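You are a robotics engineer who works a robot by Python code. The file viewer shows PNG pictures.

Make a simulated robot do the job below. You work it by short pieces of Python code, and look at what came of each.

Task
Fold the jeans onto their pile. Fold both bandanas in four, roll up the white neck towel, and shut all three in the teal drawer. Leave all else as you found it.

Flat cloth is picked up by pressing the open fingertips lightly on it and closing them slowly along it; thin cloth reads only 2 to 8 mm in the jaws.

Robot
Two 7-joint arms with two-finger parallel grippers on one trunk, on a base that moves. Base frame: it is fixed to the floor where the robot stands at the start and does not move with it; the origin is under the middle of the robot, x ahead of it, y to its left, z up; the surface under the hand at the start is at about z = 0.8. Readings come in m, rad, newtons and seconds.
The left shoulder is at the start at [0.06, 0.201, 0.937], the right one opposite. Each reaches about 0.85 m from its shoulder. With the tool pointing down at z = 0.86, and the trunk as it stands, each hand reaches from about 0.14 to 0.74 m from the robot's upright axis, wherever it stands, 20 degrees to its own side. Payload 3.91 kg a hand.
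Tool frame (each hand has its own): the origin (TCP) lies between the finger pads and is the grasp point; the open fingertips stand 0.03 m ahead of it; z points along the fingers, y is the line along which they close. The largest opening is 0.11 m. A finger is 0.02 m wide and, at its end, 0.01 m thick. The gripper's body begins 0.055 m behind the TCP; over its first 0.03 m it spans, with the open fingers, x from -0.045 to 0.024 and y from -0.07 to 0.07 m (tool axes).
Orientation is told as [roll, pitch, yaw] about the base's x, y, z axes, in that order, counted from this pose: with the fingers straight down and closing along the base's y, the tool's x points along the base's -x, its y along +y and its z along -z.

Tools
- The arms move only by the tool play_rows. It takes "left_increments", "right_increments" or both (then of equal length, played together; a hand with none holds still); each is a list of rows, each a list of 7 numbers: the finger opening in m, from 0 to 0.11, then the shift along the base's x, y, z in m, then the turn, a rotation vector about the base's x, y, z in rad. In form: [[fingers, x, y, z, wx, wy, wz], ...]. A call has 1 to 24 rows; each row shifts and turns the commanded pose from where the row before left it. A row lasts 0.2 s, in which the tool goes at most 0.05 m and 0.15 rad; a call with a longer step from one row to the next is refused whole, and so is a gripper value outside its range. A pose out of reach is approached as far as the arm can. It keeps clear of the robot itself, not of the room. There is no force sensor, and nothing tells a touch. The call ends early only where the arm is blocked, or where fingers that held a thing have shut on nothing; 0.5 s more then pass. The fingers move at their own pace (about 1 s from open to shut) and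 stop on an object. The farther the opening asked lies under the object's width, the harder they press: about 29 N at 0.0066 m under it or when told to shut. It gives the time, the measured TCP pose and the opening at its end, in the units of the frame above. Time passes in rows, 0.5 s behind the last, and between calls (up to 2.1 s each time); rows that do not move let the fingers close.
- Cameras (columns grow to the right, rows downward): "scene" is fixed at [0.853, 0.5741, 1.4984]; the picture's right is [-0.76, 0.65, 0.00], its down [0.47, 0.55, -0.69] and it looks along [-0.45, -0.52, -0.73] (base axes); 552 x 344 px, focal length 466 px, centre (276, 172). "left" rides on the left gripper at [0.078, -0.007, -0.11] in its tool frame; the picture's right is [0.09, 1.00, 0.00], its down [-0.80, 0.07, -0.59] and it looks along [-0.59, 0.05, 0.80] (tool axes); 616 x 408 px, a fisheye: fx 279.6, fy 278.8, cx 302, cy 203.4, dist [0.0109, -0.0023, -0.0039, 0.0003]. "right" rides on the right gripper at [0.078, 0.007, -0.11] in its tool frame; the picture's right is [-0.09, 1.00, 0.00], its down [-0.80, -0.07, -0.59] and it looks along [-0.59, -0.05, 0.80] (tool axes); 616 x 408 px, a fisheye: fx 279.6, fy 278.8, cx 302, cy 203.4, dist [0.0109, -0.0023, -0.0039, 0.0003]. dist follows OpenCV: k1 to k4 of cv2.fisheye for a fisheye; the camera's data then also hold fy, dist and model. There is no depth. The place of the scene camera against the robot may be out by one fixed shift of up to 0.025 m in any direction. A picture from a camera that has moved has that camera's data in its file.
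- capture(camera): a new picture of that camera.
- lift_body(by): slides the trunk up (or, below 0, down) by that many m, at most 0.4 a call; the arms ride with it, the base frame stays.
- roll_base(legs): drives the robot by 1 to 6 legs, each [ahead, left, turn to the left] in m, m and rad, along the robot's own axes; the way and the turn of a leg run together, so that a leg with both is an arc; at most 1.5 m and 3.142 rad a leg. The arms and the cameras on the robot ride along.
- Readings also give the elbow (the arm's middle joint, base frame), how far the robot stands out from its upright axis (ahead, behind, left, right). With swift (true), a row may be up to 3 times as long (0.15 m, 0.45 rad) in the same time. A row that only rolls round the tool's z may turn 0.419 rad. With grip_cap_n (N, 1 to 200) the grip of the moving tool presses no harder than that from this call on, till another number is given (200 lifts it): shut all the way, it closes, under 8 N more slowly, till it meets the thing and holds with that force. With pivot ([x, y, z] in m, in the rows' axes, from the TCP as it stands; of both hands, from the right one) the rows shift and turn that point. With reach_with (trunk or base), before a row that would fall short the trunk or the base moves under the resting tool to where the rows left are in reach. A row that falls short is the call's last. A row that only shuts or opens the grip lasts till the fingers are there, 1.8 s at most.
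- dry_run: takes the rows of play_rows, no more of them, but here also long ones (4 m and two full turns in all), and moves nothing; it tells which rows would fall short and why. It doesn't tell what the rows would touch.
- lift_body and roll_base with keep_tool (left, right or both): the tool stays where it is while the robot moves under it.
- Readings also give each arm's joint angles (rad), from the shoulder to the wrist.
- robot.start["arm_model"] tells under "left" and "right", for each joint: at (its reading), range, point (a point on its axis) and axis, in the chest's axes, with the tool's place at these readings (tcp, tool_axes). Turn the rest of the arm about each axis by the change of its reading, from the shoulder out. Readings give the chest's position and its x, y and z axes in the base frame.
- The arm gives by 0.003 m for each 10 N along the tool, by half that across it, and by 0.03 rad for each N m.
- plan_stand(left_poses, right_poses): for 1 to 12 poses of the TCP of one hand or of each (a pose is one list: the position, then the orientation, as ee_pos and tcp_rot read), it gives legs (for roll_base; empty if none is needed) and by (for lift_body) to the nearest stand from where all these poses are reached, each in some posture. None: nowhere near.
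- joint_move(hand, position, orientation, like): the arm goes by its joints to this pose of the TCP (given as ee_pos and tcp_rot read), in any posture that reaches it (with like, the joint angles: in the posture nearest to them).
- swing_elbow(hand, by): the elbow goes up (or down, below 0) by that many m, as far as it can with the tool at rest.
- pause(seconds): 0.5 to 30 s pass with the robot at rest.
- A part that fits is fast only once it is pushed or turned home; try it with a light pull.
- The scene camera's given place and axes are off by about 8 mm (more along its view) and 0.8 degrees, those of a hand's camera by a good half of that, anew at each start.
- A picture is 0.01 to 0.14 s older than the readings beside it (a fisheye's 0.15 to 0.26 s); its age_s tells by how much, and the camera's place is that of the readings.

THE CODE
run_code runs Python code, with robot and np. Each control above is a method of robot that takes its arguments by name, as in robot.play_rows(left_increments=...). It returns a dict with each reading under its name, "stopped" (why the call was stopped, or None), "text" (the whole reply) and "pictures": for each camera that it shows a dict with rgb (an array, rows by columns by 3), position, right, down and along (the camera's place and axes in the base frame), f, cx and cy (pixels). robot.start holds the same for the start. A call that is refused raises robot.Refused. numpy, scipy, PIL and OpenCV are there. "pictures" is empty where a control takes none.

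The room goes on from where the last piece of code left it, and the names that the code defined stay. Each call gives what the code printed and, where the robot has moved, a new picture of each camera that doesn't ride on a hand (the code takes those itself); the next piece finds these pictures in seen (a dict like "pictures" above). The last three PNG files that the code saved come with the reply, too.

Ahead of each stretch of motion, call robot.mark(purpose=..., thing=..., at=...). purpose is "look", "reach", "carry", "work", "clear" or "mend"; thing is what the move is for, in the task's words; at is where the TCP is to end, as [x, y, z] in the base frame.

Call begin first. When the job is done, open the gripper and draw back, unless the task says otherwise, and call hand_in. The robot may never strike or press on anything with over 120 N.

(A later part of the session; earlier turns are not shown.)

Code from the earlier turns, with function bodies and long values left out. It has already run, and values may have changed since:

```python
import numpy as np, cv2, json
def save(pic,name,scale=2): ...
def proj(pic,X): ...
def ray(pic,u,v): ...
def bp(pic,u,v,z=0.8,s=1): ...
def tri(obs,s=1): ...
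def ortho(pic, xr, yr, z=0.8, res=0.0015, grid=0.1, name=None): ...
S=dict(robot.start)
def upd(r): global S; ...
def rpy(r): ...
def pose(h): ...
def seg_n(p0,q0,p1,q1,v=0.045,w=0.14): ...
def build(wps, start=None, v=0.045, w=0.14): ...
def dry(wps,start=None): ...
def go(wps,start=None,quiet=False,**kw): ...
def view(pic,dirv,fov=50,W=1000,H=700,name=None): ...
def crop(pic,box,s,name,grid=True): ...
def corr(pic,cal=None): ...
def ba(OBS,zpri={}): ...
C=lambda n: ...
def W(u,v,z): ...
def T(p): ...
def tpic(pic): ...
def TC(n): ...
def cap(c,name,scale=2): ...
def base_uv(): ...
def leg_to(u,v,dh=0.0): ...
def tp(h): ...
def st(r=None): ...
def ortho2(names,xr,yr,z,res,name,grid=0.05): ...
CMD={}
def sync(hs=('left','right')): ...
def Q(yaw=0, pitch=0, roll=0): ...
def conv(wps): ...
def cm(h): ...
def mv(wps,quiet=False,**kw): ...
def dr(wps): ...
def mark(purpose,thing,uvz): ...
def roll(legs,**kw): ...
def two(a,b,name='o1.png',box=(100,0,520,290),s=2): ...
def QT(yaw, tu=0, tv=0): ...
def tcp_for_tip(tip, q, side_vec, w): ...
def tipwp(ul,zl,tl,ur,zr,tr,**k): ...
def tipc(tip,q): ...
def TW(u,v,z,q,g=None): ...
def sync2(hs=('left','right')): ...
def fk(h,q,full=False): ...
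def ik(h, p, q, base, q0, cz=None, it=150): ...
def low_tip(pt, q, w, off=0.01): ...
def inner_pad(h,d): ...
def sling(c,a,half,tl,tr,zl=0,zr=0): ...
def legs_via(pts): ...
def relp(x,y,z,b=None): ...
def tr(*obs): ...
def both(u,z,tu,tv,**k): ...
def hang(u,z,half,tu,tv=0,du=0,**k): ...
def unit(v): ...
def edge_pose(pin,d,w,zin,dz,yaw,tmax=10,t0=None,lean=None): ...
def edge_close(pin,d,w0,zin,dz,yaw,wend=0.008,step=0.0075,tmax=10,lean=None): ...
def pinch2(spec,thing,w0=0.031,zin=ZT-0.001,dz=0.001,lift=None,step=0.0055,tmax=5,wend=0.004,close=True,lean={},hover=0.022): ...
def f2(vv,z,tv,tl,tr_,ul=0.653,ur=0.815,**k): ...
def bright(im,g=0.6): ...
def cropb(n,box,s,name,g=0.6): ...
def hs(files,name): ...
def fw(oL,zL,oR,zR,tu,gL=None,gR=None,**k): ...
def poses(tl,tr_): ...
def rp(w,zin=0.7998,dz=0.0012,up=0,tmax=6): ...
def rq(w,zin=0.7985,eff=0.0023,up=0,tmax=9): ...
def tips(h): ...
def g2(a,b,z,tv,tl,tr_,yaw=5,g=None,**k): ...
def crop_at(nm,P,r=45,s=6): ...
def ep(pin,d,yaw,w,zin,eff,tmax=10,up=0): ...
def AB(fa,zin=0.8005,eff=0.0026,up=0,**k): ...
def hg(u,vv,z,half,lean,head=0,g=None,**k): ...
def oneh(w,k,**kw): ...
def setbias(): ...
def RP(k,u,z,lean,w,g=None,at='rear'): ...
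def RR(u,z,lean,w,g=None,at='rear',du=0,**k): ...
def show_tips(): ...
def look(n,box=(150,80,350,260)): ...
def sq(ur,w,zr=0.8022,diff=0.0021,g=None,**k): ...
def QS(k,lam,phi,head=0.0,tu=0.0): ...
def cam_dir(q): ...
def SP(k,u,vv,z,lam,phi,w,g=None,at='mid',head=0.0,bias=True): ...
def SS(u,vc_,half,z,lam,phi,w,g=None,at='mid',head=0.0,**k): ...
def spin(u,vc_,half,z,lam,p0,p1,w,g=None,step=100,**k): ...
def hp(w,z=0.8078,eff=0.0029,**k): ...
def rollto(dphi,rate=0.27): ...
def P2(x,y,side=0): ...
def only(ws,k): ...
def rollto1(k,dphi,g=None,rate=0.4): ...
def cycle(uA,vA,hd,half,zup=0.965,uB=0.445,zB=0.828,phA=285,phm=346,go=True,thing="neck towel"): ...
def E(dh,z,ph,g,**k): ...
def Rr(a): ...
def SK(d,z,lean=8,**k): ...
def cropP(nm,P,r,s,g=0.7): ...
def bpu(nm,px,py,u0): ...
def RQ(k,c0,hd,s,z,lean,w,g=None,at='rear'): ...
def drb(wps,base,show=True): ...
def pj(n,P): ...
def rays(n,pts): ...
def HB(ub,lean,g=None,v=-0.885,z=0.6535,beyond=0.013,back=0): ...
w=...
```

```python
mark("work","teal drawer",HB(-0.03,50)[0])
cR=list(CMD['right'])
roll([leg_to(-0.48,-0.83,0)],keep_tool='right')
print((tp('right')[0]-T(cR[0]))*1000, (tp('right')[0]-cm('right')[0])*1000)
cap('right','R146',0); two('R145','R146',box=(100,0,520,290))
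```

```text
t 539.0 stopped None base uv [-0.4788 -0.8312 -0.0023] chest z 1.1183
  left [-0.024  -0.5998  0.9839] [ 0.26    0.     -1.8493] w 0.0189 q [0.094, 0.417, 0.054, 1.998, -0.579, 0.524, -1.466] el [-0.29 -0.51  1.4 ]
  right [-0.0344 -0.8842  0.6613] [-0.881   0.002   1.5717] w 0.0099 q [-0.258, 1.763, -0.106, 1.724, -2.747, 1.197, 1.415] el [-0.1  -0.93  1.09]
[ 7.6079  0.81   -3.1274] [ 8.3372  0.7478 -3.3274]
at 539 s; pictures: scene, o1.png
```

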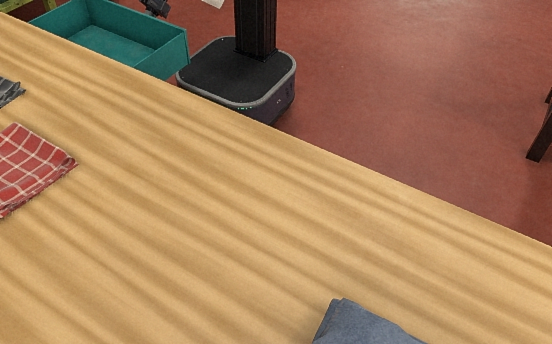

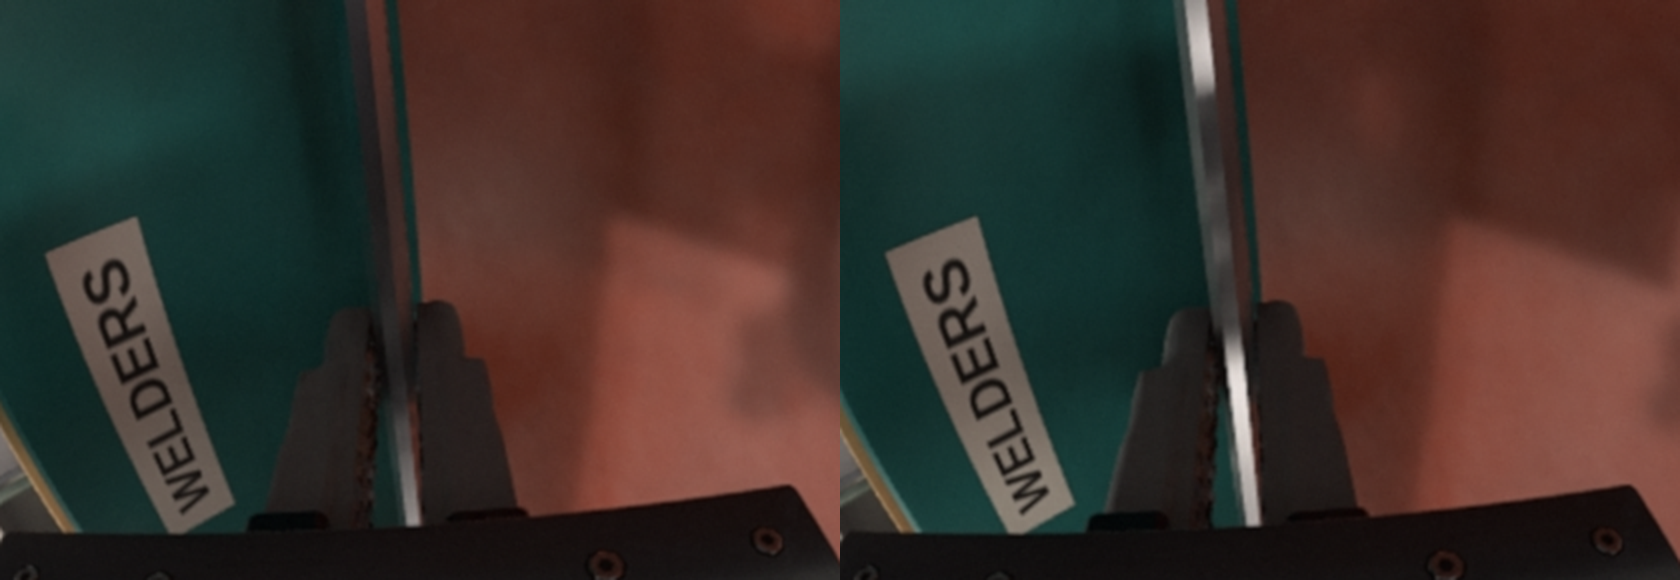

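```python
mark("work","teal drawer",HB(-0.11,50)[0])
for ub in (-0.05,-0.07,-0.09,-0.11):
    w=[dict(R=HB(ub,50,0.0),v=0.011)]
    if not dr(w): break
    mv(w,quiet=True); e=(tp('right')[0]-cm('right')[0])*1000; print(ub,e,S['right_width'],S['right_joint angles'])
    if e[0]>12 or S['right_width']<0.008 or S['stopped']: break
st()
cap('right','R147',0); cap('left','L147',0); cap('scene','S147',0); cropb('L147',(0,0,616,408),2,'b.png',0.7); two('R146','R147',box=(100,0,520,290))
```

```text
every row is in reach
-0.05 [17.5835  0.8544 -3.3274] 0.0099 [-0.262, 1.782, -0.101, 1.744, -2.747, 1.244, 1.429]
t 540.1 stopped None base uv [-0.4784 -0.8311 -0.0023] chest z 1.1183
  left [-0.0241 -0.6002  0.9842] [ 0.26    0.     -1.8493] w 0.0189 q [0.094, 0.417, 0.054, 1.998, -0.579, 0.524, -1.466] el [-0.29 -0.51  1.4 ]
  right [-0.0444 -0.8841  0.6611] [-0.895  -0.      1.5697] w 0.0099 q [-0.262, 1.782, -0.101, 1.744, -2.747, 1.244, 1.429] el [-0.1  -0.93  1.08]
at 540 s; pictures: scene, b.png, o1.png
```

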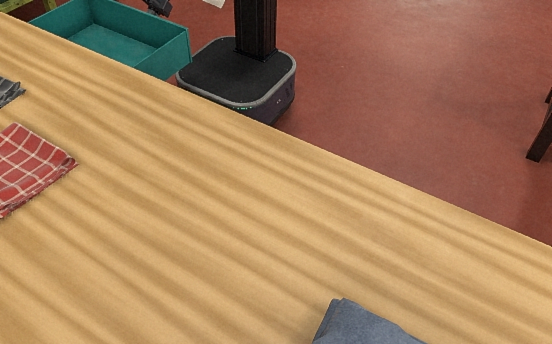

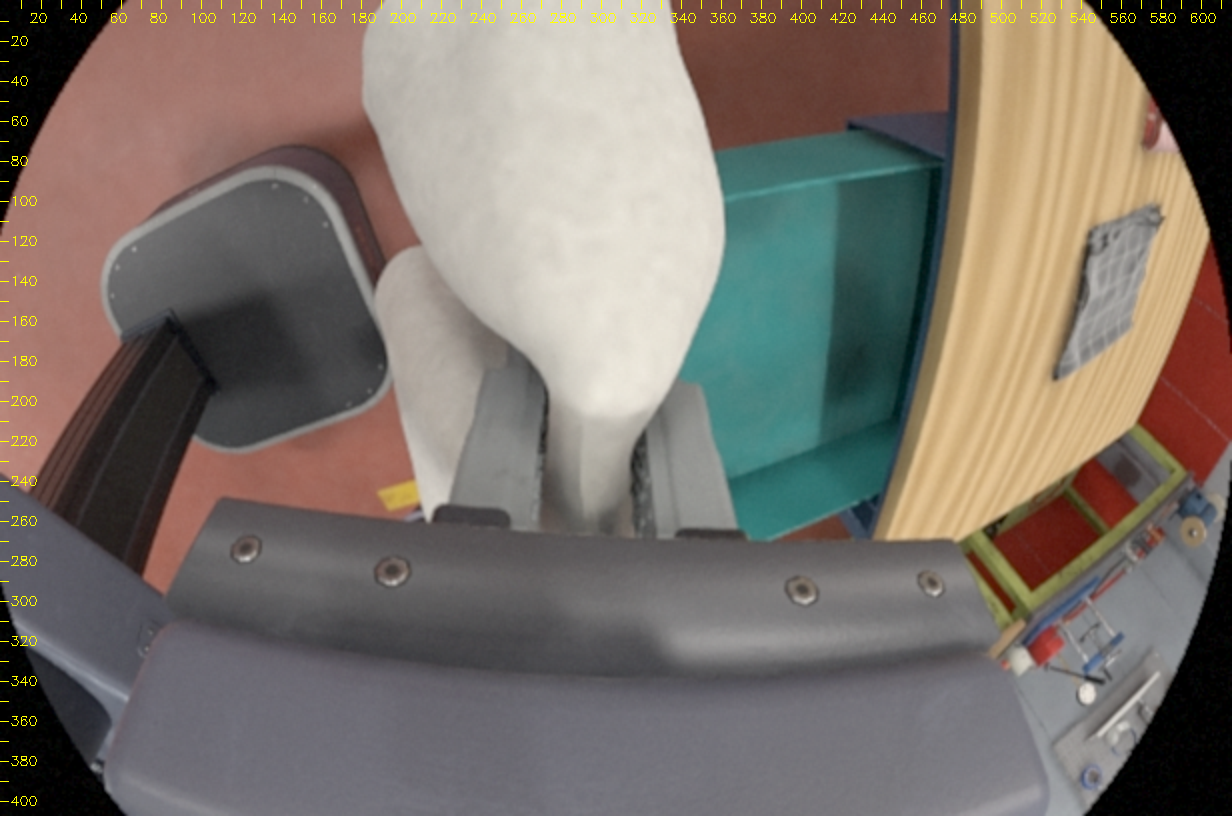

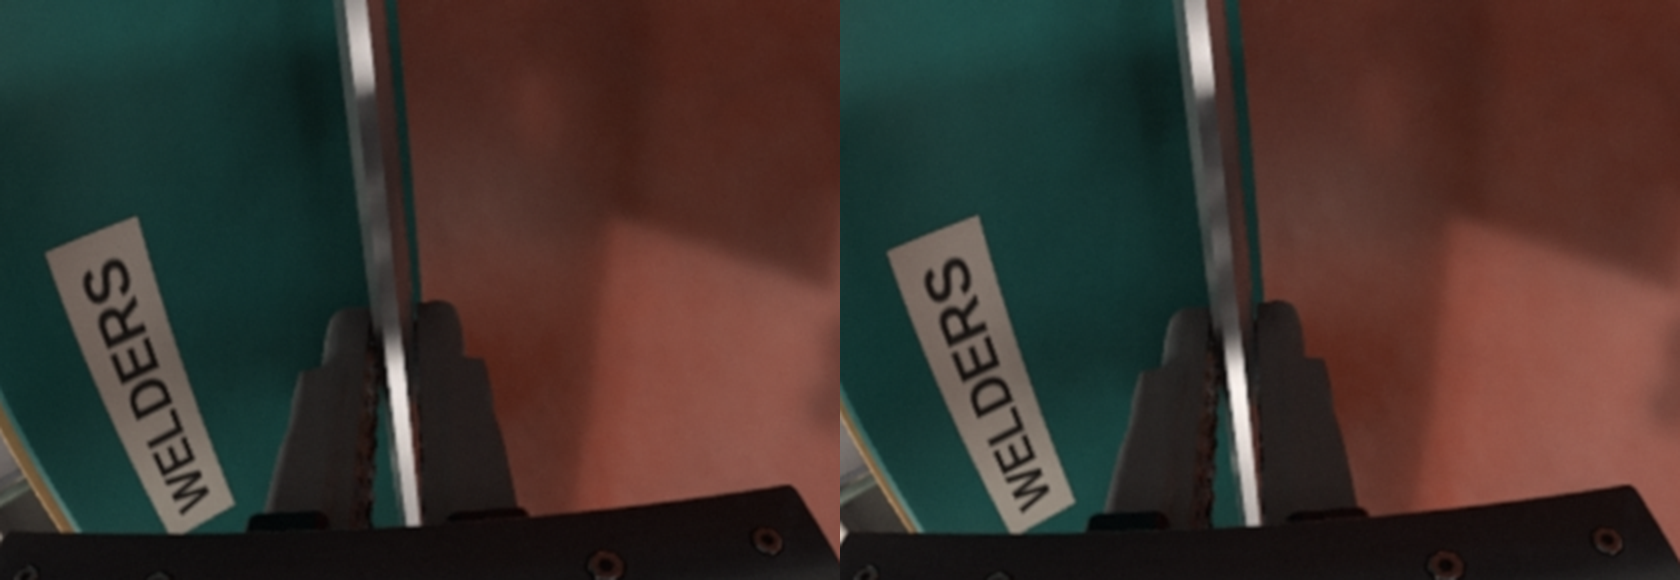

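```python
w=[dict(R=HB(-0.028,50,0.0)),dict(R=HB(-0.028,50,0.028)),dict(R=HB(-0.028,50,0.028,back=0.04),n=2),
   dict(R=(np.array([-0.07,-0.97,0.78]),QT(90,40,0),0.05)),dict(R=(np.array([-0.0,-1.12,0.93]),QT(90,20,0),0.05))]
if dr(w):
    mark("clear","teal drawer",(0.0,-1.12,0.93)); mv(w)
cap('right','R148',0); cap('left','L148',0); cap('scene','S148',0); cropb('R148',(0,0,616,408),2,'a.png',0.7)
```

```text
every row is in reach
t 546.3 stopped None base uv [-0.4787 -0.8311 -0.0023] chest z 1.1186
  left [-0.0246 -0.6006  0.9843] [ 0.262   0.     -1.8493] w 0.0189 q [0.094, 0.422, 0.054, 1.995, -0.579, 0.524, -1.466] el [-0.29 -0.51  1.4 ]
  right [ 0.0084 -1.1192  0.9269] [-0.363  -0.005   1.5747] w 0.0498 q [-0.36, 0.723, -0.777, 1.944, -2.231, -0.29, 0.497] el [-0.21 -1.04  1.38]
  err right [ 8.3907  0.8372 -3.1   ] mm 0.015
at 546 s; pictures: scene, a.png
```

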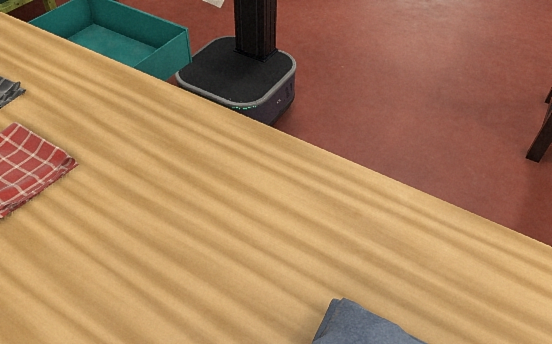

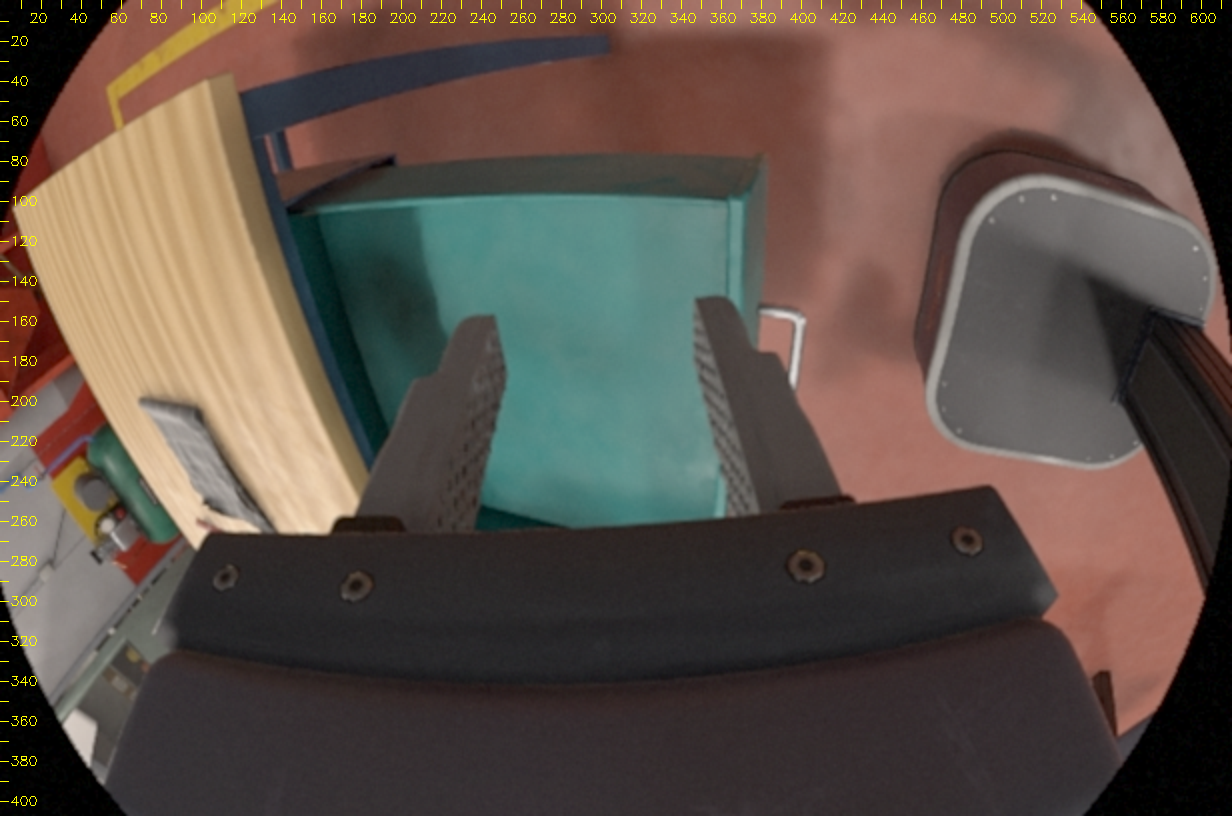

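```python
cropb('R148',(130,60,410,270),4,'a.png',0.7); cropb('L148',(330,40,500,280),4,'b.png',0.6)
print('front top corner R', bpu('R148',371,99,0.005), T(bp(C('R148'),371,99,0.738)),T(bp(C('R148'),364,100,0.738)))
print('bar',T(bp(C('R148'),399,190,0.651)),T(bp(C('R148'),400,157,0.651)))
```

```text
front top corner R [ 0.005 -1.109  0.721] [ 0.0027 -1.1136  0.738 ] [ 0.01   -1.1119  0.738 ]
bar [-0.0353 -0.9495  0.651 ] [-0.0308 -1.0064  0.651 ]
at 546 s; pictures: a.png, b.png
```

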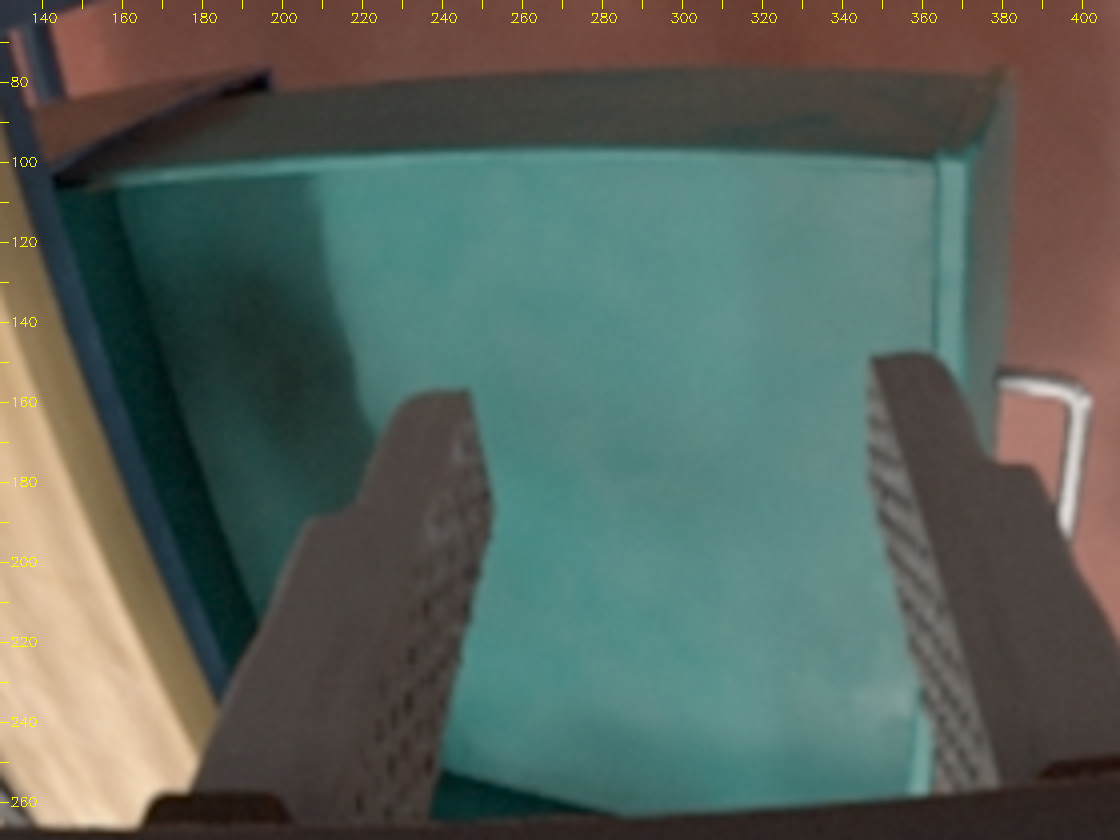

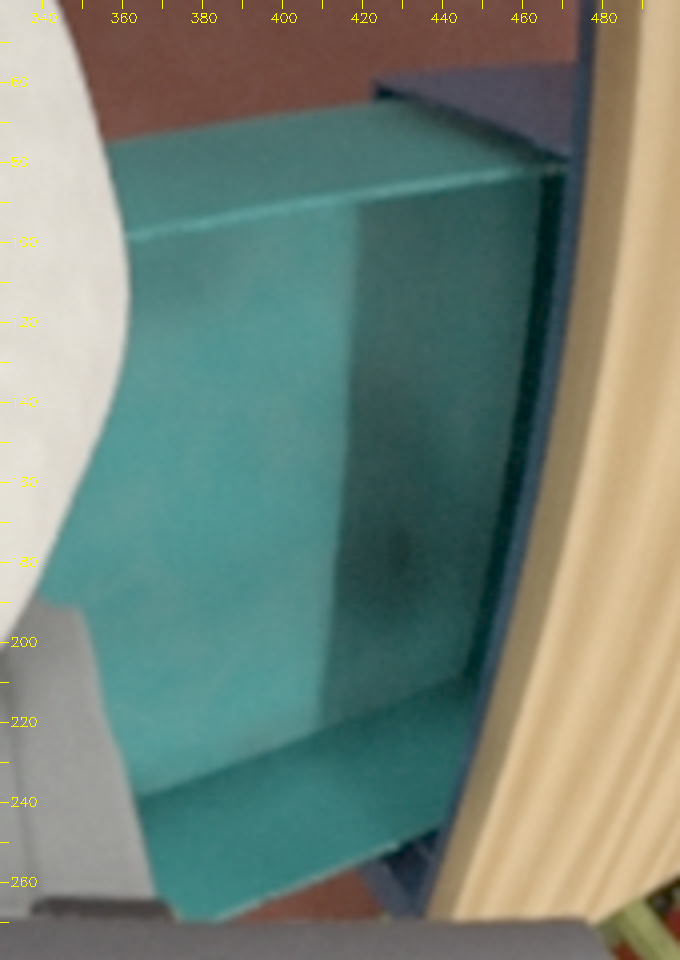

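```python
for z in (0.61,0.62):
    print(z)
    print(' L rear',[T(bp(C('L148'),*p,z)).round(3) for p in [(463.5,90),(458,145),(446,207)]])
    print(' L right',[T(bp(C('L148'),*p,z)).round(3) for p in [(365,238.5),(408,222),(446,209)]])
    print(' R rear',[T(bp(C('R148'),*p,z)).round(3) for p in [(159.5,110),(172,157),(192,212)]])
    print(' R left',[T(bp(C('R148'),*p,z)).round(3) for p in [(241,252.5),(280,262)]])
print('walls top',[T(bp(C('L148'),*p,0.732)).round(3) for p in [(365,98.5),(440,85),(390,267.5),(430,250.5)]],[T(bp(C('R148'),*p,0.732)).round(3) for p in [(200,101),(300,98),(355,100)]])
print('front inner',[T(bp(C('R148'),*p,0.738)).round(3) for p in [(363.5,110),(363,140),(358,250)]],[T(bp(C('R148'),*p,0.738)).round(3) for p in [(371.5,110),(371,140)]])
print('apron', [bpu('L148',*p,0.335) for p in [(468,120),(455,190)]],[bpu('R148',*p,0.335) for p in [(150,130),(175,205)]])
```

```text
0.61
 L rear [array([ 0.462, -0.736,  0.61 ]), array([ 0.465, -0.89 ,  0.61 ]), array([ 0.463, -1.112,  0.61 ])]
 L right [array([ 0.177, -1.112,  0.61 ]), array([ 0.319, -1.111,  0.61 ]), array([ 0.466, -1.122,  0.61 ])]
 R rear [array([ 0.468, -1.061,  0.61 ]), array([ 0.476, -0.939,  0.61 ]), array([ 0.476, -0.77 ,  0.61 ])]
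 R left [array([ 0.346, -0.654,  0.61 ]), array([ 0.227, -0.656,  0.61 ])]
0.62
 L rear [array([ 0.452, -0.731,  0.62 ]), array([ 0.455, -0.882,  0.62 ]), array([ 0.453, -1.099,  0.62 ])]
 L right [array([ 0.173, -1.099,  0.62 ]), array([ 0.311, -1.098,  0.62 ]), array([ 0.455, -1.109,  0.62 ])]
 R rear [array([ 0.456, -1.064,  0.62 ]), array([ 0.463, -0.946,  0.62 ]), array([ 0.463, -0.78 ,  0.62 ])]
 R left [array([ 0.337, -0.667,  0.62 ]), array([ 0.221, -0.669,  0.62 ])]
walls top [array([ 0.135, -0.661,  0.732]), array([ 0.276, -0.662,  0.732]), array([ 0.192, -1.106,  0.732]), array([ 0.315, -1.107,  0.732])] [array([ 0.229, -1.109,  0.732]), array([ 0.083, -1.109,  0.732]), array([ 0.021, -1.11 ,  0.732])]
front inner [array([ 0.01 , -1.101,  0.738]), array([ 0.011, -1.066,  0.738]), array([ 0.01 , -0.893,  0.738])] [array([ 0.002, -1.102,  0.738]), array([ 0.002, -1.067,  0.738])]
apron [array([ 0.335, -0.73 ,  0.75 ]), array([ 0.335, -0.895,  0.748])] [array([ 0.335, -1.074,  0.749]), array([ 0.335, -0.928,  0.755])]
at 546 s; pictures: none, as the robot has not moved
```

```python
sync(['right'])
def PE(u,z,g=0.032): return TW(u,-1.02,z,QT(90,8,0),g)
w=[dict(R=PE(0.004,0.77)),dict(R=PE(0.005,0.714),n=2)]
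if dr(w+[dict(R=PE(-0.09,0.714))]):
    mark("reach","teal drawer",PE(0.005,0.714)[0]); mv(w[:1],quiet=True)
    st(); print((tp('right')[0]-cm('right')[0])*1000)
cap('right','R149',0); cropb('R149',(0,0,616,408),2,'a.png',0.7)
print('front inner',[T(bp(C('R149'),*p,0.738)).round(3) for p in [(300,100)]]); show_tips()
```

```text
every row is in reach
t 547.7 stopped None base uv [-0.4786 -0.8312 -0.0023] chest z 1.1177
  left [-0.0246 -0.6004  0.9844] [ 0.262   0.     -1.8493] w 0.0189 q [0.094, 0.419, 0.056, 1.995, -0.578, 0.527, -1.468] el [-0.29 -0.51  1.4 ]
  right [-0.0013 -1.0195  0.7988] [-0.134   0.003   1.5717] w 0.0317 q [-0.452, 1.18, -0.7, 1.785, -2.171, -0.328, 0.782] el [-0.14 -0.95  1.29]
[-1.1132  0.5253 -0.908 ]
front inner [array([ 0.004, -1.049,  0.738])]
left w 0.0189 rear [-0.0259 -0.6     0.953 ] front [-0.0084 -0.6051  0.9579]
right w 0.0317 rear [-0.013  -1.0196  0.767 ] front [ 0.0184 -1.0195  0.7712]
at 548 s; pictures: scene, a.png
```

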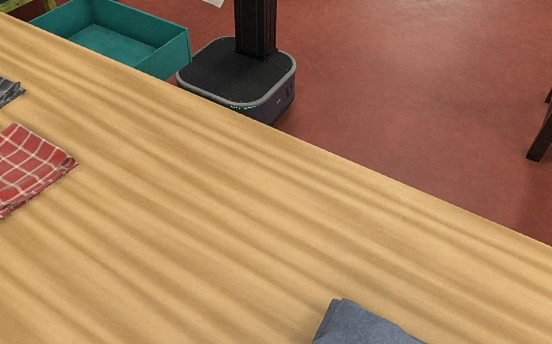

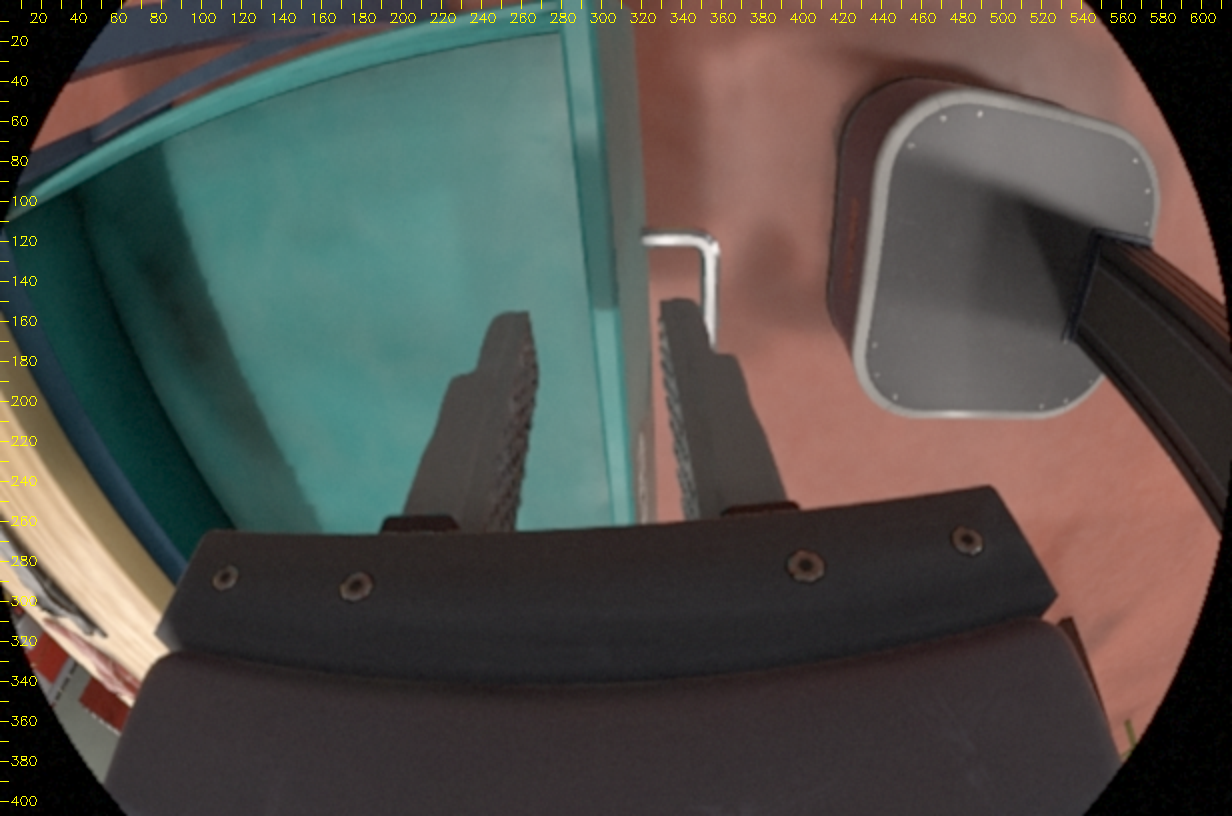

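```python
mv([dict(R=PE(0.004,0.714),n=2)],quiet=True); e0=(tp('right')[0]-cm('right')[0])*1000; print(e0)
mark("work","teal drawer",PE(-0.07,0.714)[0])
last=None
for u in (-0.022,-0.035,-0.048,-0.061,-0.074,-0.087):
    mv([dict(R=PE(u,0.714),n=2 if u==-0.022 else 1)],quiet=True); e=(tp('right')[0]-cm('right')[0])*1000; print(u,e,S['right_width'],tp('right')[1])
    if S['stopped'] or e[0]>13 or (last is not None and e[0]>last+4): break
    last=e[0]
show_tips(); cap('right','R150',0); cropb('R150',(0,0,616,408),2,'a.png',0.7)
```

```text
[-0.0771 -0.4629 -0.108 ]
-0.022 [ 8.5932 -0.4578  0.792 ] 0.0351 [-0.15    0.005   1.5657]
-0.035 [ 8.7228 -0.3917  0.792 ] 0.0351 [-0.15    0.005   1.5677]
-0.048 [ 8.3147 -0.3532  0.792 ] 0.0351 [-0.15    0.005   1.5677]
-0.061 [19.1958 -0.3687  0.292 ] 0.0384 [-0.162   0.009   1.5647]
left w 0.0189 rear [-0.024  -0.5999  0.9521] front [-0.0064 -0.6049  0.9569]
right w 0.0384 rear [-0.0601 -1.0206  0.7113] front [-0.0222 -1.0208  0.7175]
at 553 s; pictures: scene, a.png
```

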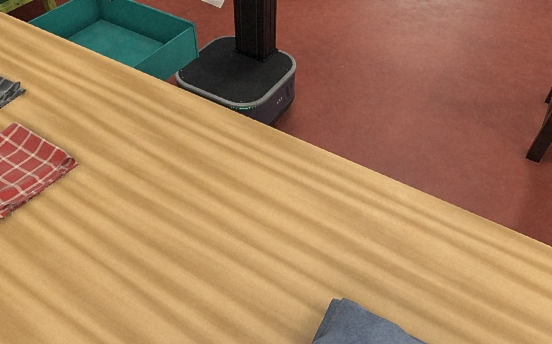

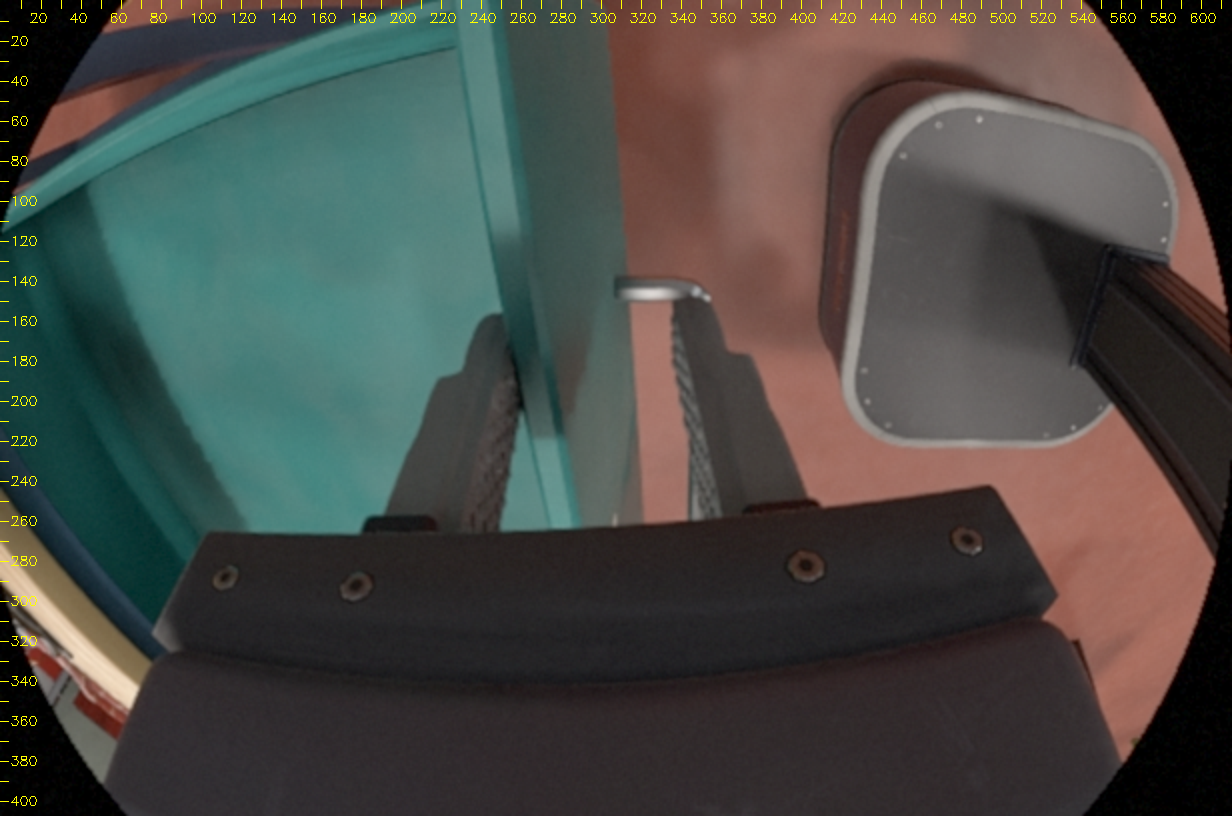

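```python
def RL(u,z,lean,g=0.016,v=-0.885,hd=0): return TW(u,v,z,QT(hd-90,lean,0),g)
sync(['left'])
w0=[dict(R=PE(-0.030,0.716)),dict(R=PE(-0.03,0.775),n=2)]
w=[dict(R=(np.array([-0.02,-1.20,0.88]),QT(90,12,0),0.05),L=RL(0.03,0.92,12,v=-0.68,hd=-10)),dict(L=RL(0.13,0.86,10,v=-0.86)),dict(L=RL(0.15,0.80,10))]
if dr(w0+w):
    mark("clear","teal drawer",(-0.03,-1.02,0.80)); mv(w0,quiet=True)
    mark("carry","white neck towel",RL(0.15,0.80,10)[0]); mv(w)
cap('right','R151',0); cap('left','L151',0); cap('scene','S151',0)
cropb('R151',(0,0,616,408),2,'a.png',0.7); cropb('L151',(0,0,616,408),2,'b.png',0.7); cropb('S151',(0,0,240,130),5,'c.png',0.8)
```

```text
every row is in reach
t 559.9 stopped None base uv [-0.4786 -0.8312 -0.0023] chest z 1.1182
  left [ 0.1432 -0.8855  0.8307] [ 0.178   0.005  -1.5733] w 0.0189 q [-0.384, 1.45, 0.0, 0.85, -0.525, 0.871, -0.874] el [-0.11 -0.73  1.2 ]
  right [-0.0193 -1.2004  0.88  ] [-0.206   0.002   1.5717] w 0.05 q [-0.145, 0.826, -0.817, 1.827, -2.304, -0.445, 0.428] el [-0.18 -1.08  1.35]
  err right [ 0.7358 -0.3838  0.    ] mm 0.004
  err left [-1.5852 -0.5069  1.1558] mm 0.007
at 560 s; pictures: scene, a.png, b.png, c.png
```

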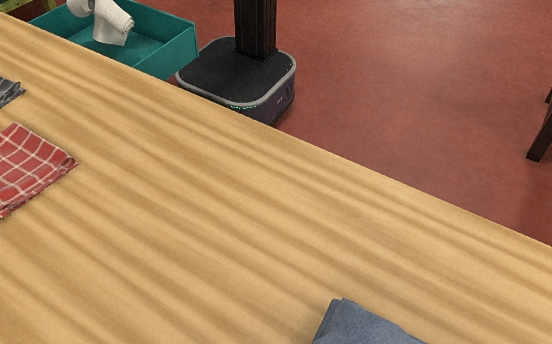

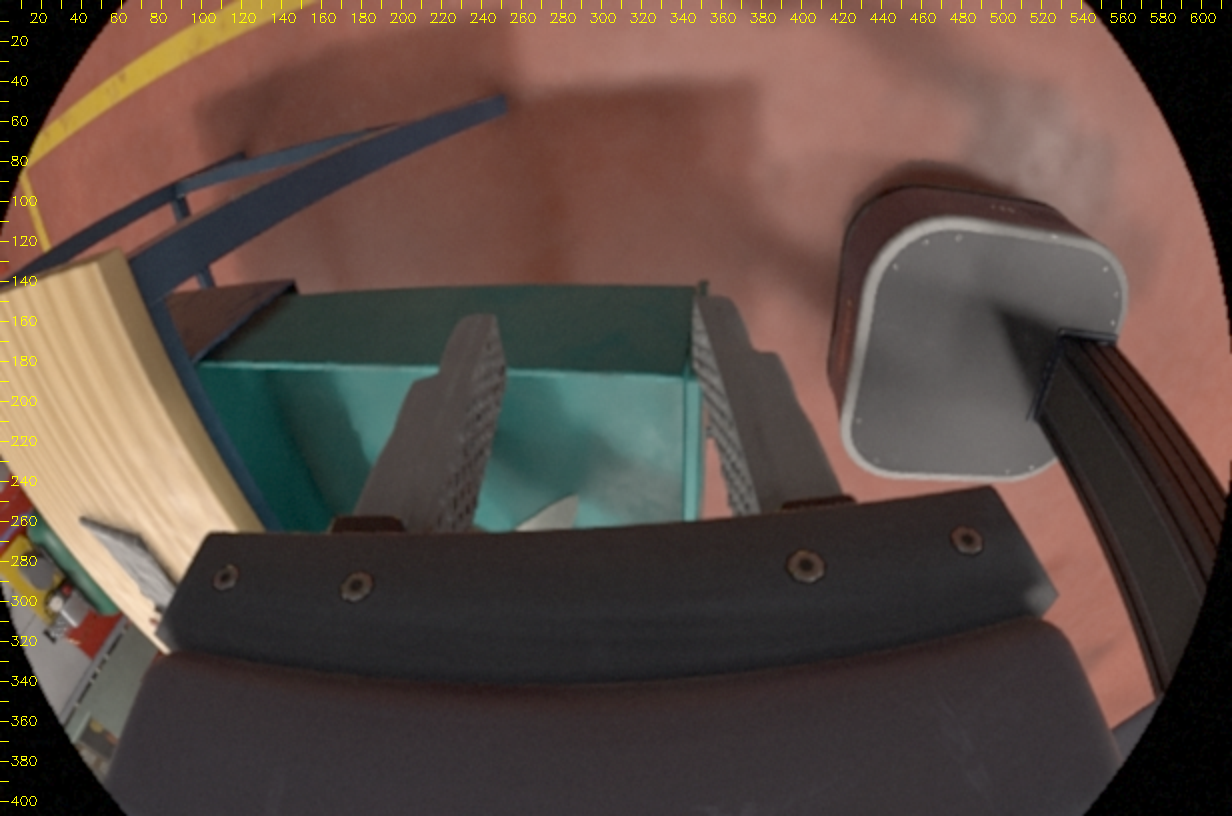

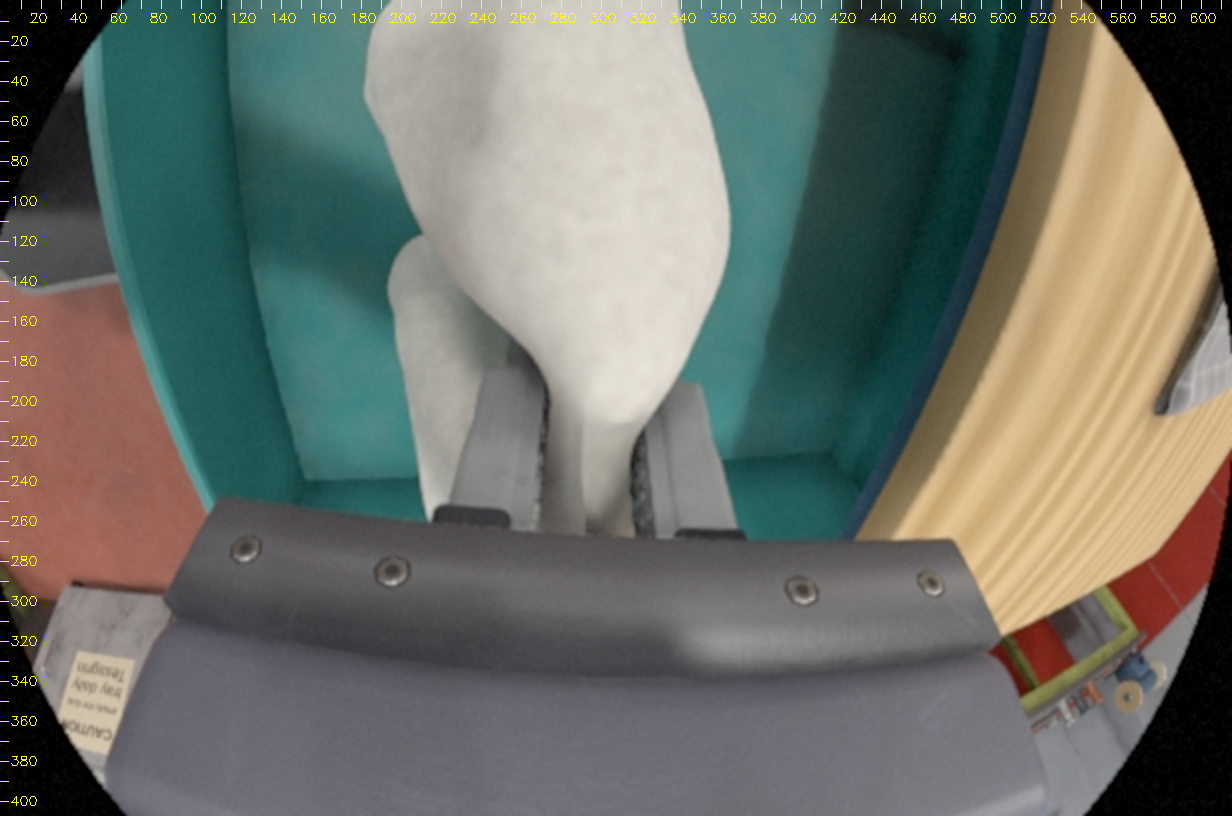

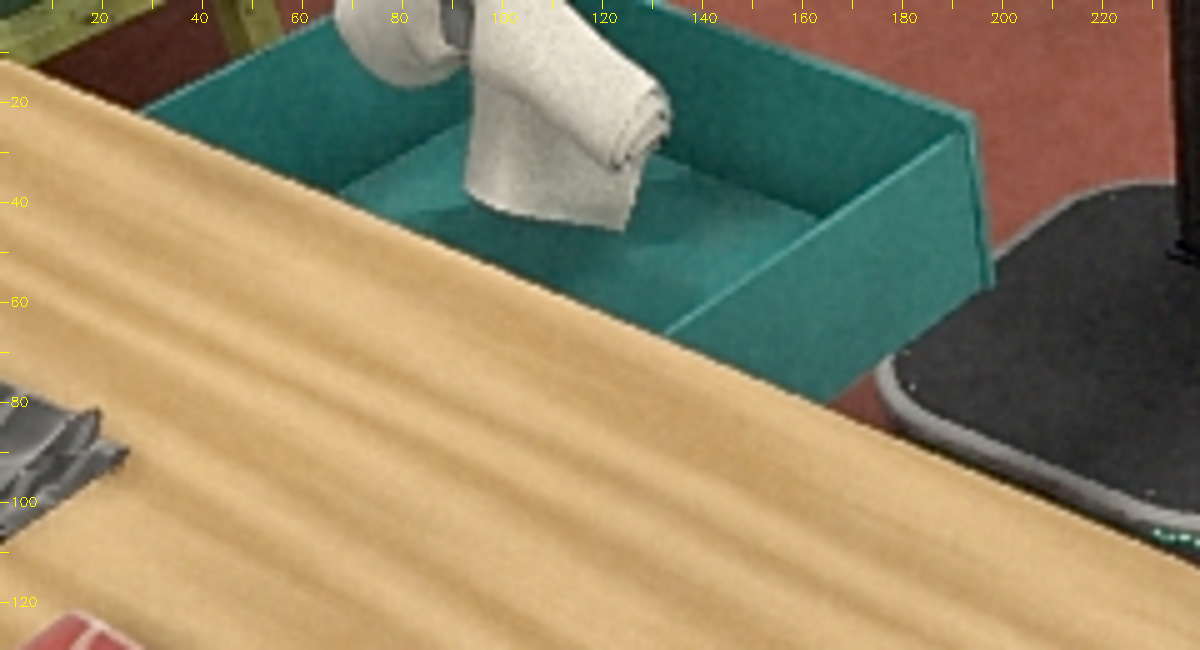

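```python
def bpv(nm,px,py,v0):
    a=T(bp(C(nm),px,py,0.5)); c=np.array(TC(nm)['position']); d=a-c; return (c+d*(v0-c[1])/d[1]).round(3)
print('check',pj('S151',[(-0.03,-0.658,0.738),(-0.03,-0.658,0.61),(0.15,-0.885,0.80)]))
print('flap right corner',[bpv('R151',288,247,v) for v in (-0.96,-0.98,-1.0,-1.02)])
print('flap left corner',[bpu('S151',124.5,45.5,u) for u in (0.09,0.11,0.13,0.15)])
print('flap mid',[bpu('S151',93,38,u) for u in (0.11,0.13,0.15,0.17)])
print('roll left end',[bpu('S151',128,24,u) for u in (0.13,0.15,0.17)])
print('roll right end',[bpu('S151',74,12,u) for u in (0.13,0.15,0.17)])
print('wave', [T(bp(C('L151'),204,119,z)).round(3) for z in (0.68,0.7,0.72)], 'left bulge',[T(bp(C('L151'),181,42,z)).round(3) for z in (0.7,0.75,0.78)])
print('panel',[T(bp(C('L151'),*p,0.738)).round(3) for p in [(70,150),(105,250)]],[T(bp(C('L151'),*p,0.615)).round(3) for p in [(151,239),(114,30),(415,226)]])
cropb('S151',(50,0,150,60),10,'c.png',1.0)
```

```text
check [[191.9  23.4]
 [196.   58. ]
 [ 92.8   9. ]]
flap right corner [array([ 0.063, -0.96 ,  0.681]), array([ 0.056, -0.98 ,  0.7  ]), array([ 0.049, -1.   ,  0.719]), array([ 0.042, -1.02 ,  0.738])]
flap left corner [array([ 0.09 , -0.856,  0.654]), array([ 0.11 , -0.831,  0.672]), array([ 0.13 , -0.807,  0.691]), array([ 0.15 , -0.783,  0.709])]
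flap mid [array([ 0.11 , -0.98 ,  0.651]), array([ 0.13 , -0.952,  0.67 ]), array([ 0.15 , -0.924,  0.689]), array([ 0.17 , -0.897,  0.708])]
roll left end [array([ 0.13 , -0.768,  0.777]), array([ 0.15 , -0.745,  0.794]), array([ 0.17 , -0.722,  0.81 ])]
roll right end [array([ 0.13 , -1.009,  0.745]), array([ 0.15 , -0.98 ,  0.762]), array([ 0.17 , -0.951,  0.78 ])]
wave [array([ 0.084, -0.893,  0.68 ]), array([ 0.087, -0.886,  0.7  ]), array([ 0.089, -0.879,  0.72 ])] left bulge [array([ 0.07 , -0.818,  0.7  ]), array([ 0.081, -0.816,  0.75 ]), array([ 0.087, -0.814,  0.78 ])]
panel [array([-0.027, -0.888,  0.738]), array([-0.031, -1.001,  0.738])] [array([-0.032, -1.102,  0.615]), array([-0.026, -0.799,  0.615]), array([ 0.424, -1.11 ,  0.615])]
at 560 s; pictures: c.png
```

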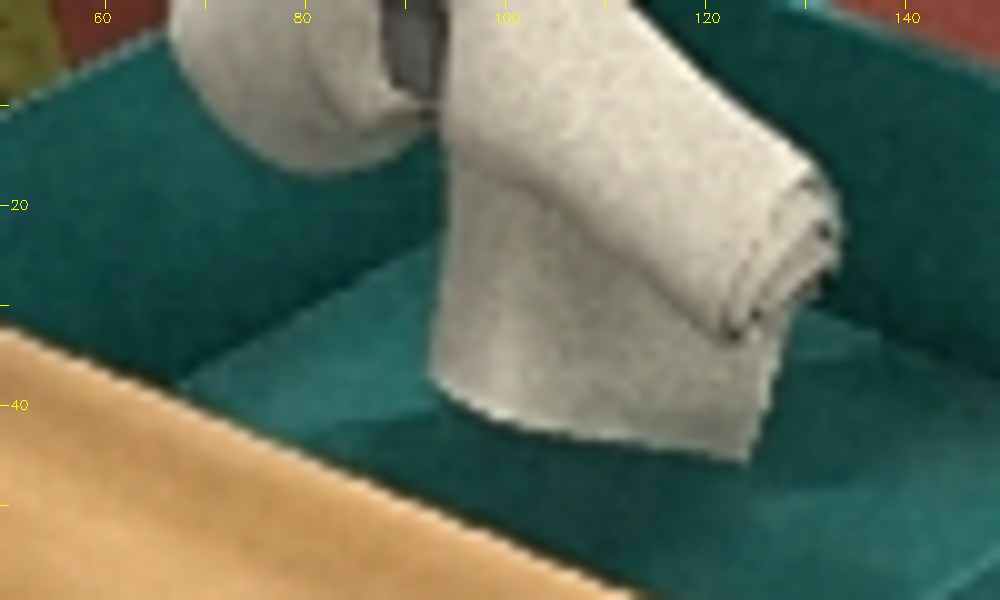

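```python
mark("carry","white neck towel",RL(0.038,0.626,-8)[0])
roll([leg_to(-0.405,-0.83,0)]); sync()
w=[dict(L=RL(0.228,0.745,12),n=2),dict(L=RL(0.20,0.71,12),n=2),dict(L=RL(0.15,0.692,9),n=2),dict(L=RL(0.085,0.685,3),n=3)]
w2=[dict(L=RL(0.058,0.66,-3),n=2),dict(L=RL(0.038,0.627,-8),n=3)]
if dr(w+w2): mv(w)
cap('left','L152',0); cap('scene','S152',0); cropb('L152',(0,0,616,408),2,'b.png',0.7); cropb('S152',(50,0,200,90),7,'c.png',0.9)
```

```text
t 561.8 stopped None base uv [-0.4101 -0.8271 -0.0003] chest z 1.1182
  left [ 0.218  -0.8822  0.8302] [ 0.178   0.005  -1.5703] w 0.0189 q [-0.382, 1.45, 0.0, 0.85, -0.525, 0.871, -0.874] el [-0.04 -0.73  1.2 ]
  right [ 0.0561 -1.1978  0.8797] [-0.204   0.002   1.5747] w 0.05 q [-0.145, 0.826, -0.817, 1.829, -2.304, -0.445, 0.426] el [-0.1  -1.07  1.35]
every row is in reach
t 564.2 stopped None base uv [-0.4101 -0.8271 -0.0013] chest z 1.1182
  left [ 0.0832 -0.8851  0.7158] [ 0.052   0.004  -1.5683] w 0.0189 q [-0.442, 1.524, -0.068, 1.236, -0.545, 0.548, -0.656] el [-0.04 -0.76  1.18]
  right [ 0.0555 -1.1979  0.8799] [-0.206   0.002   1.5747] w 0.05 q [-0.145, 0.826, -0.817, 1.829, -2.304, -0.445, 0.426] el [-0.1  -1.07  1.35]
  err left [-0.2115 -0.0831  0.8411] mm 0.005
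at 564 s; pictures: scene, b.png, c.png
```

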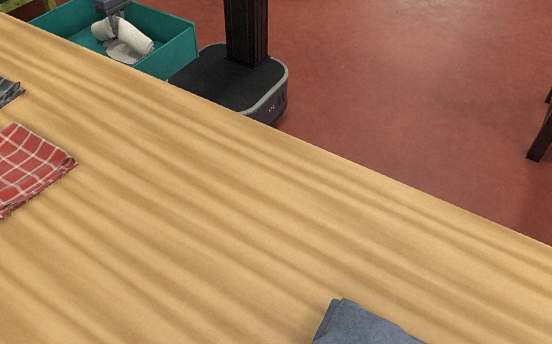

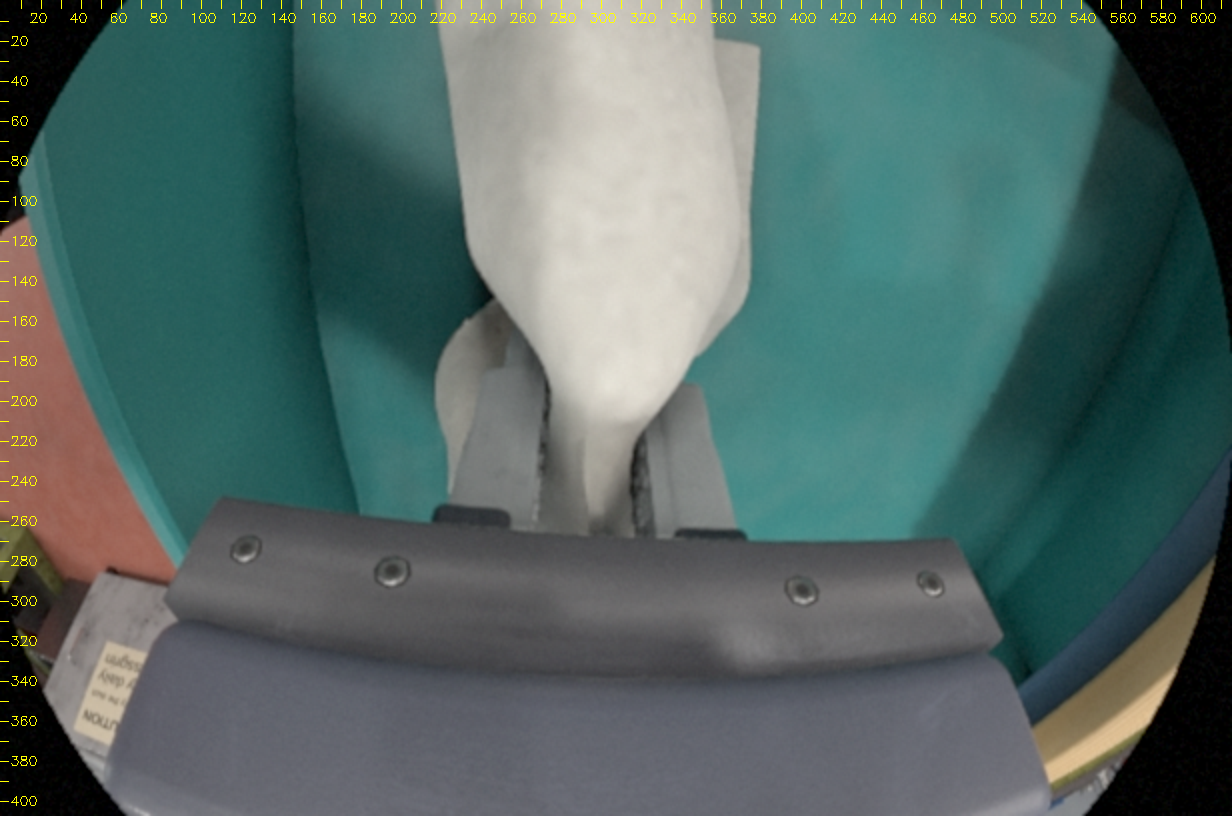

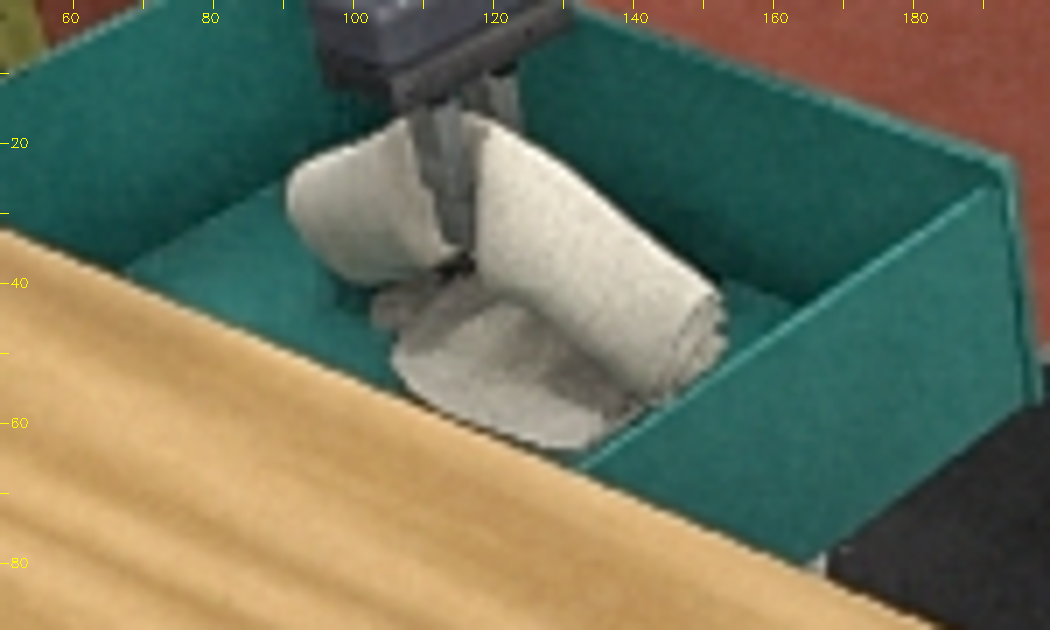

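```python
cap('right','R152',0); cropb('R152',(150,130,400,290),5,'a.png',0.8); cropb('S152',(85,20,135,65),20,'c.png',0.8)
print([T(bp(C('L152'),*p,0.618)).round(3) for p in [(378,22),(374,140),(350,172)]])
```

```text
[array([ 0.137, -0.794,  0.618]), array([ 0.152, -0.887,  0.618]), array([ 0.137, -0.919,  0.618])]
at 565 s; pictures: a.png, c.png
```

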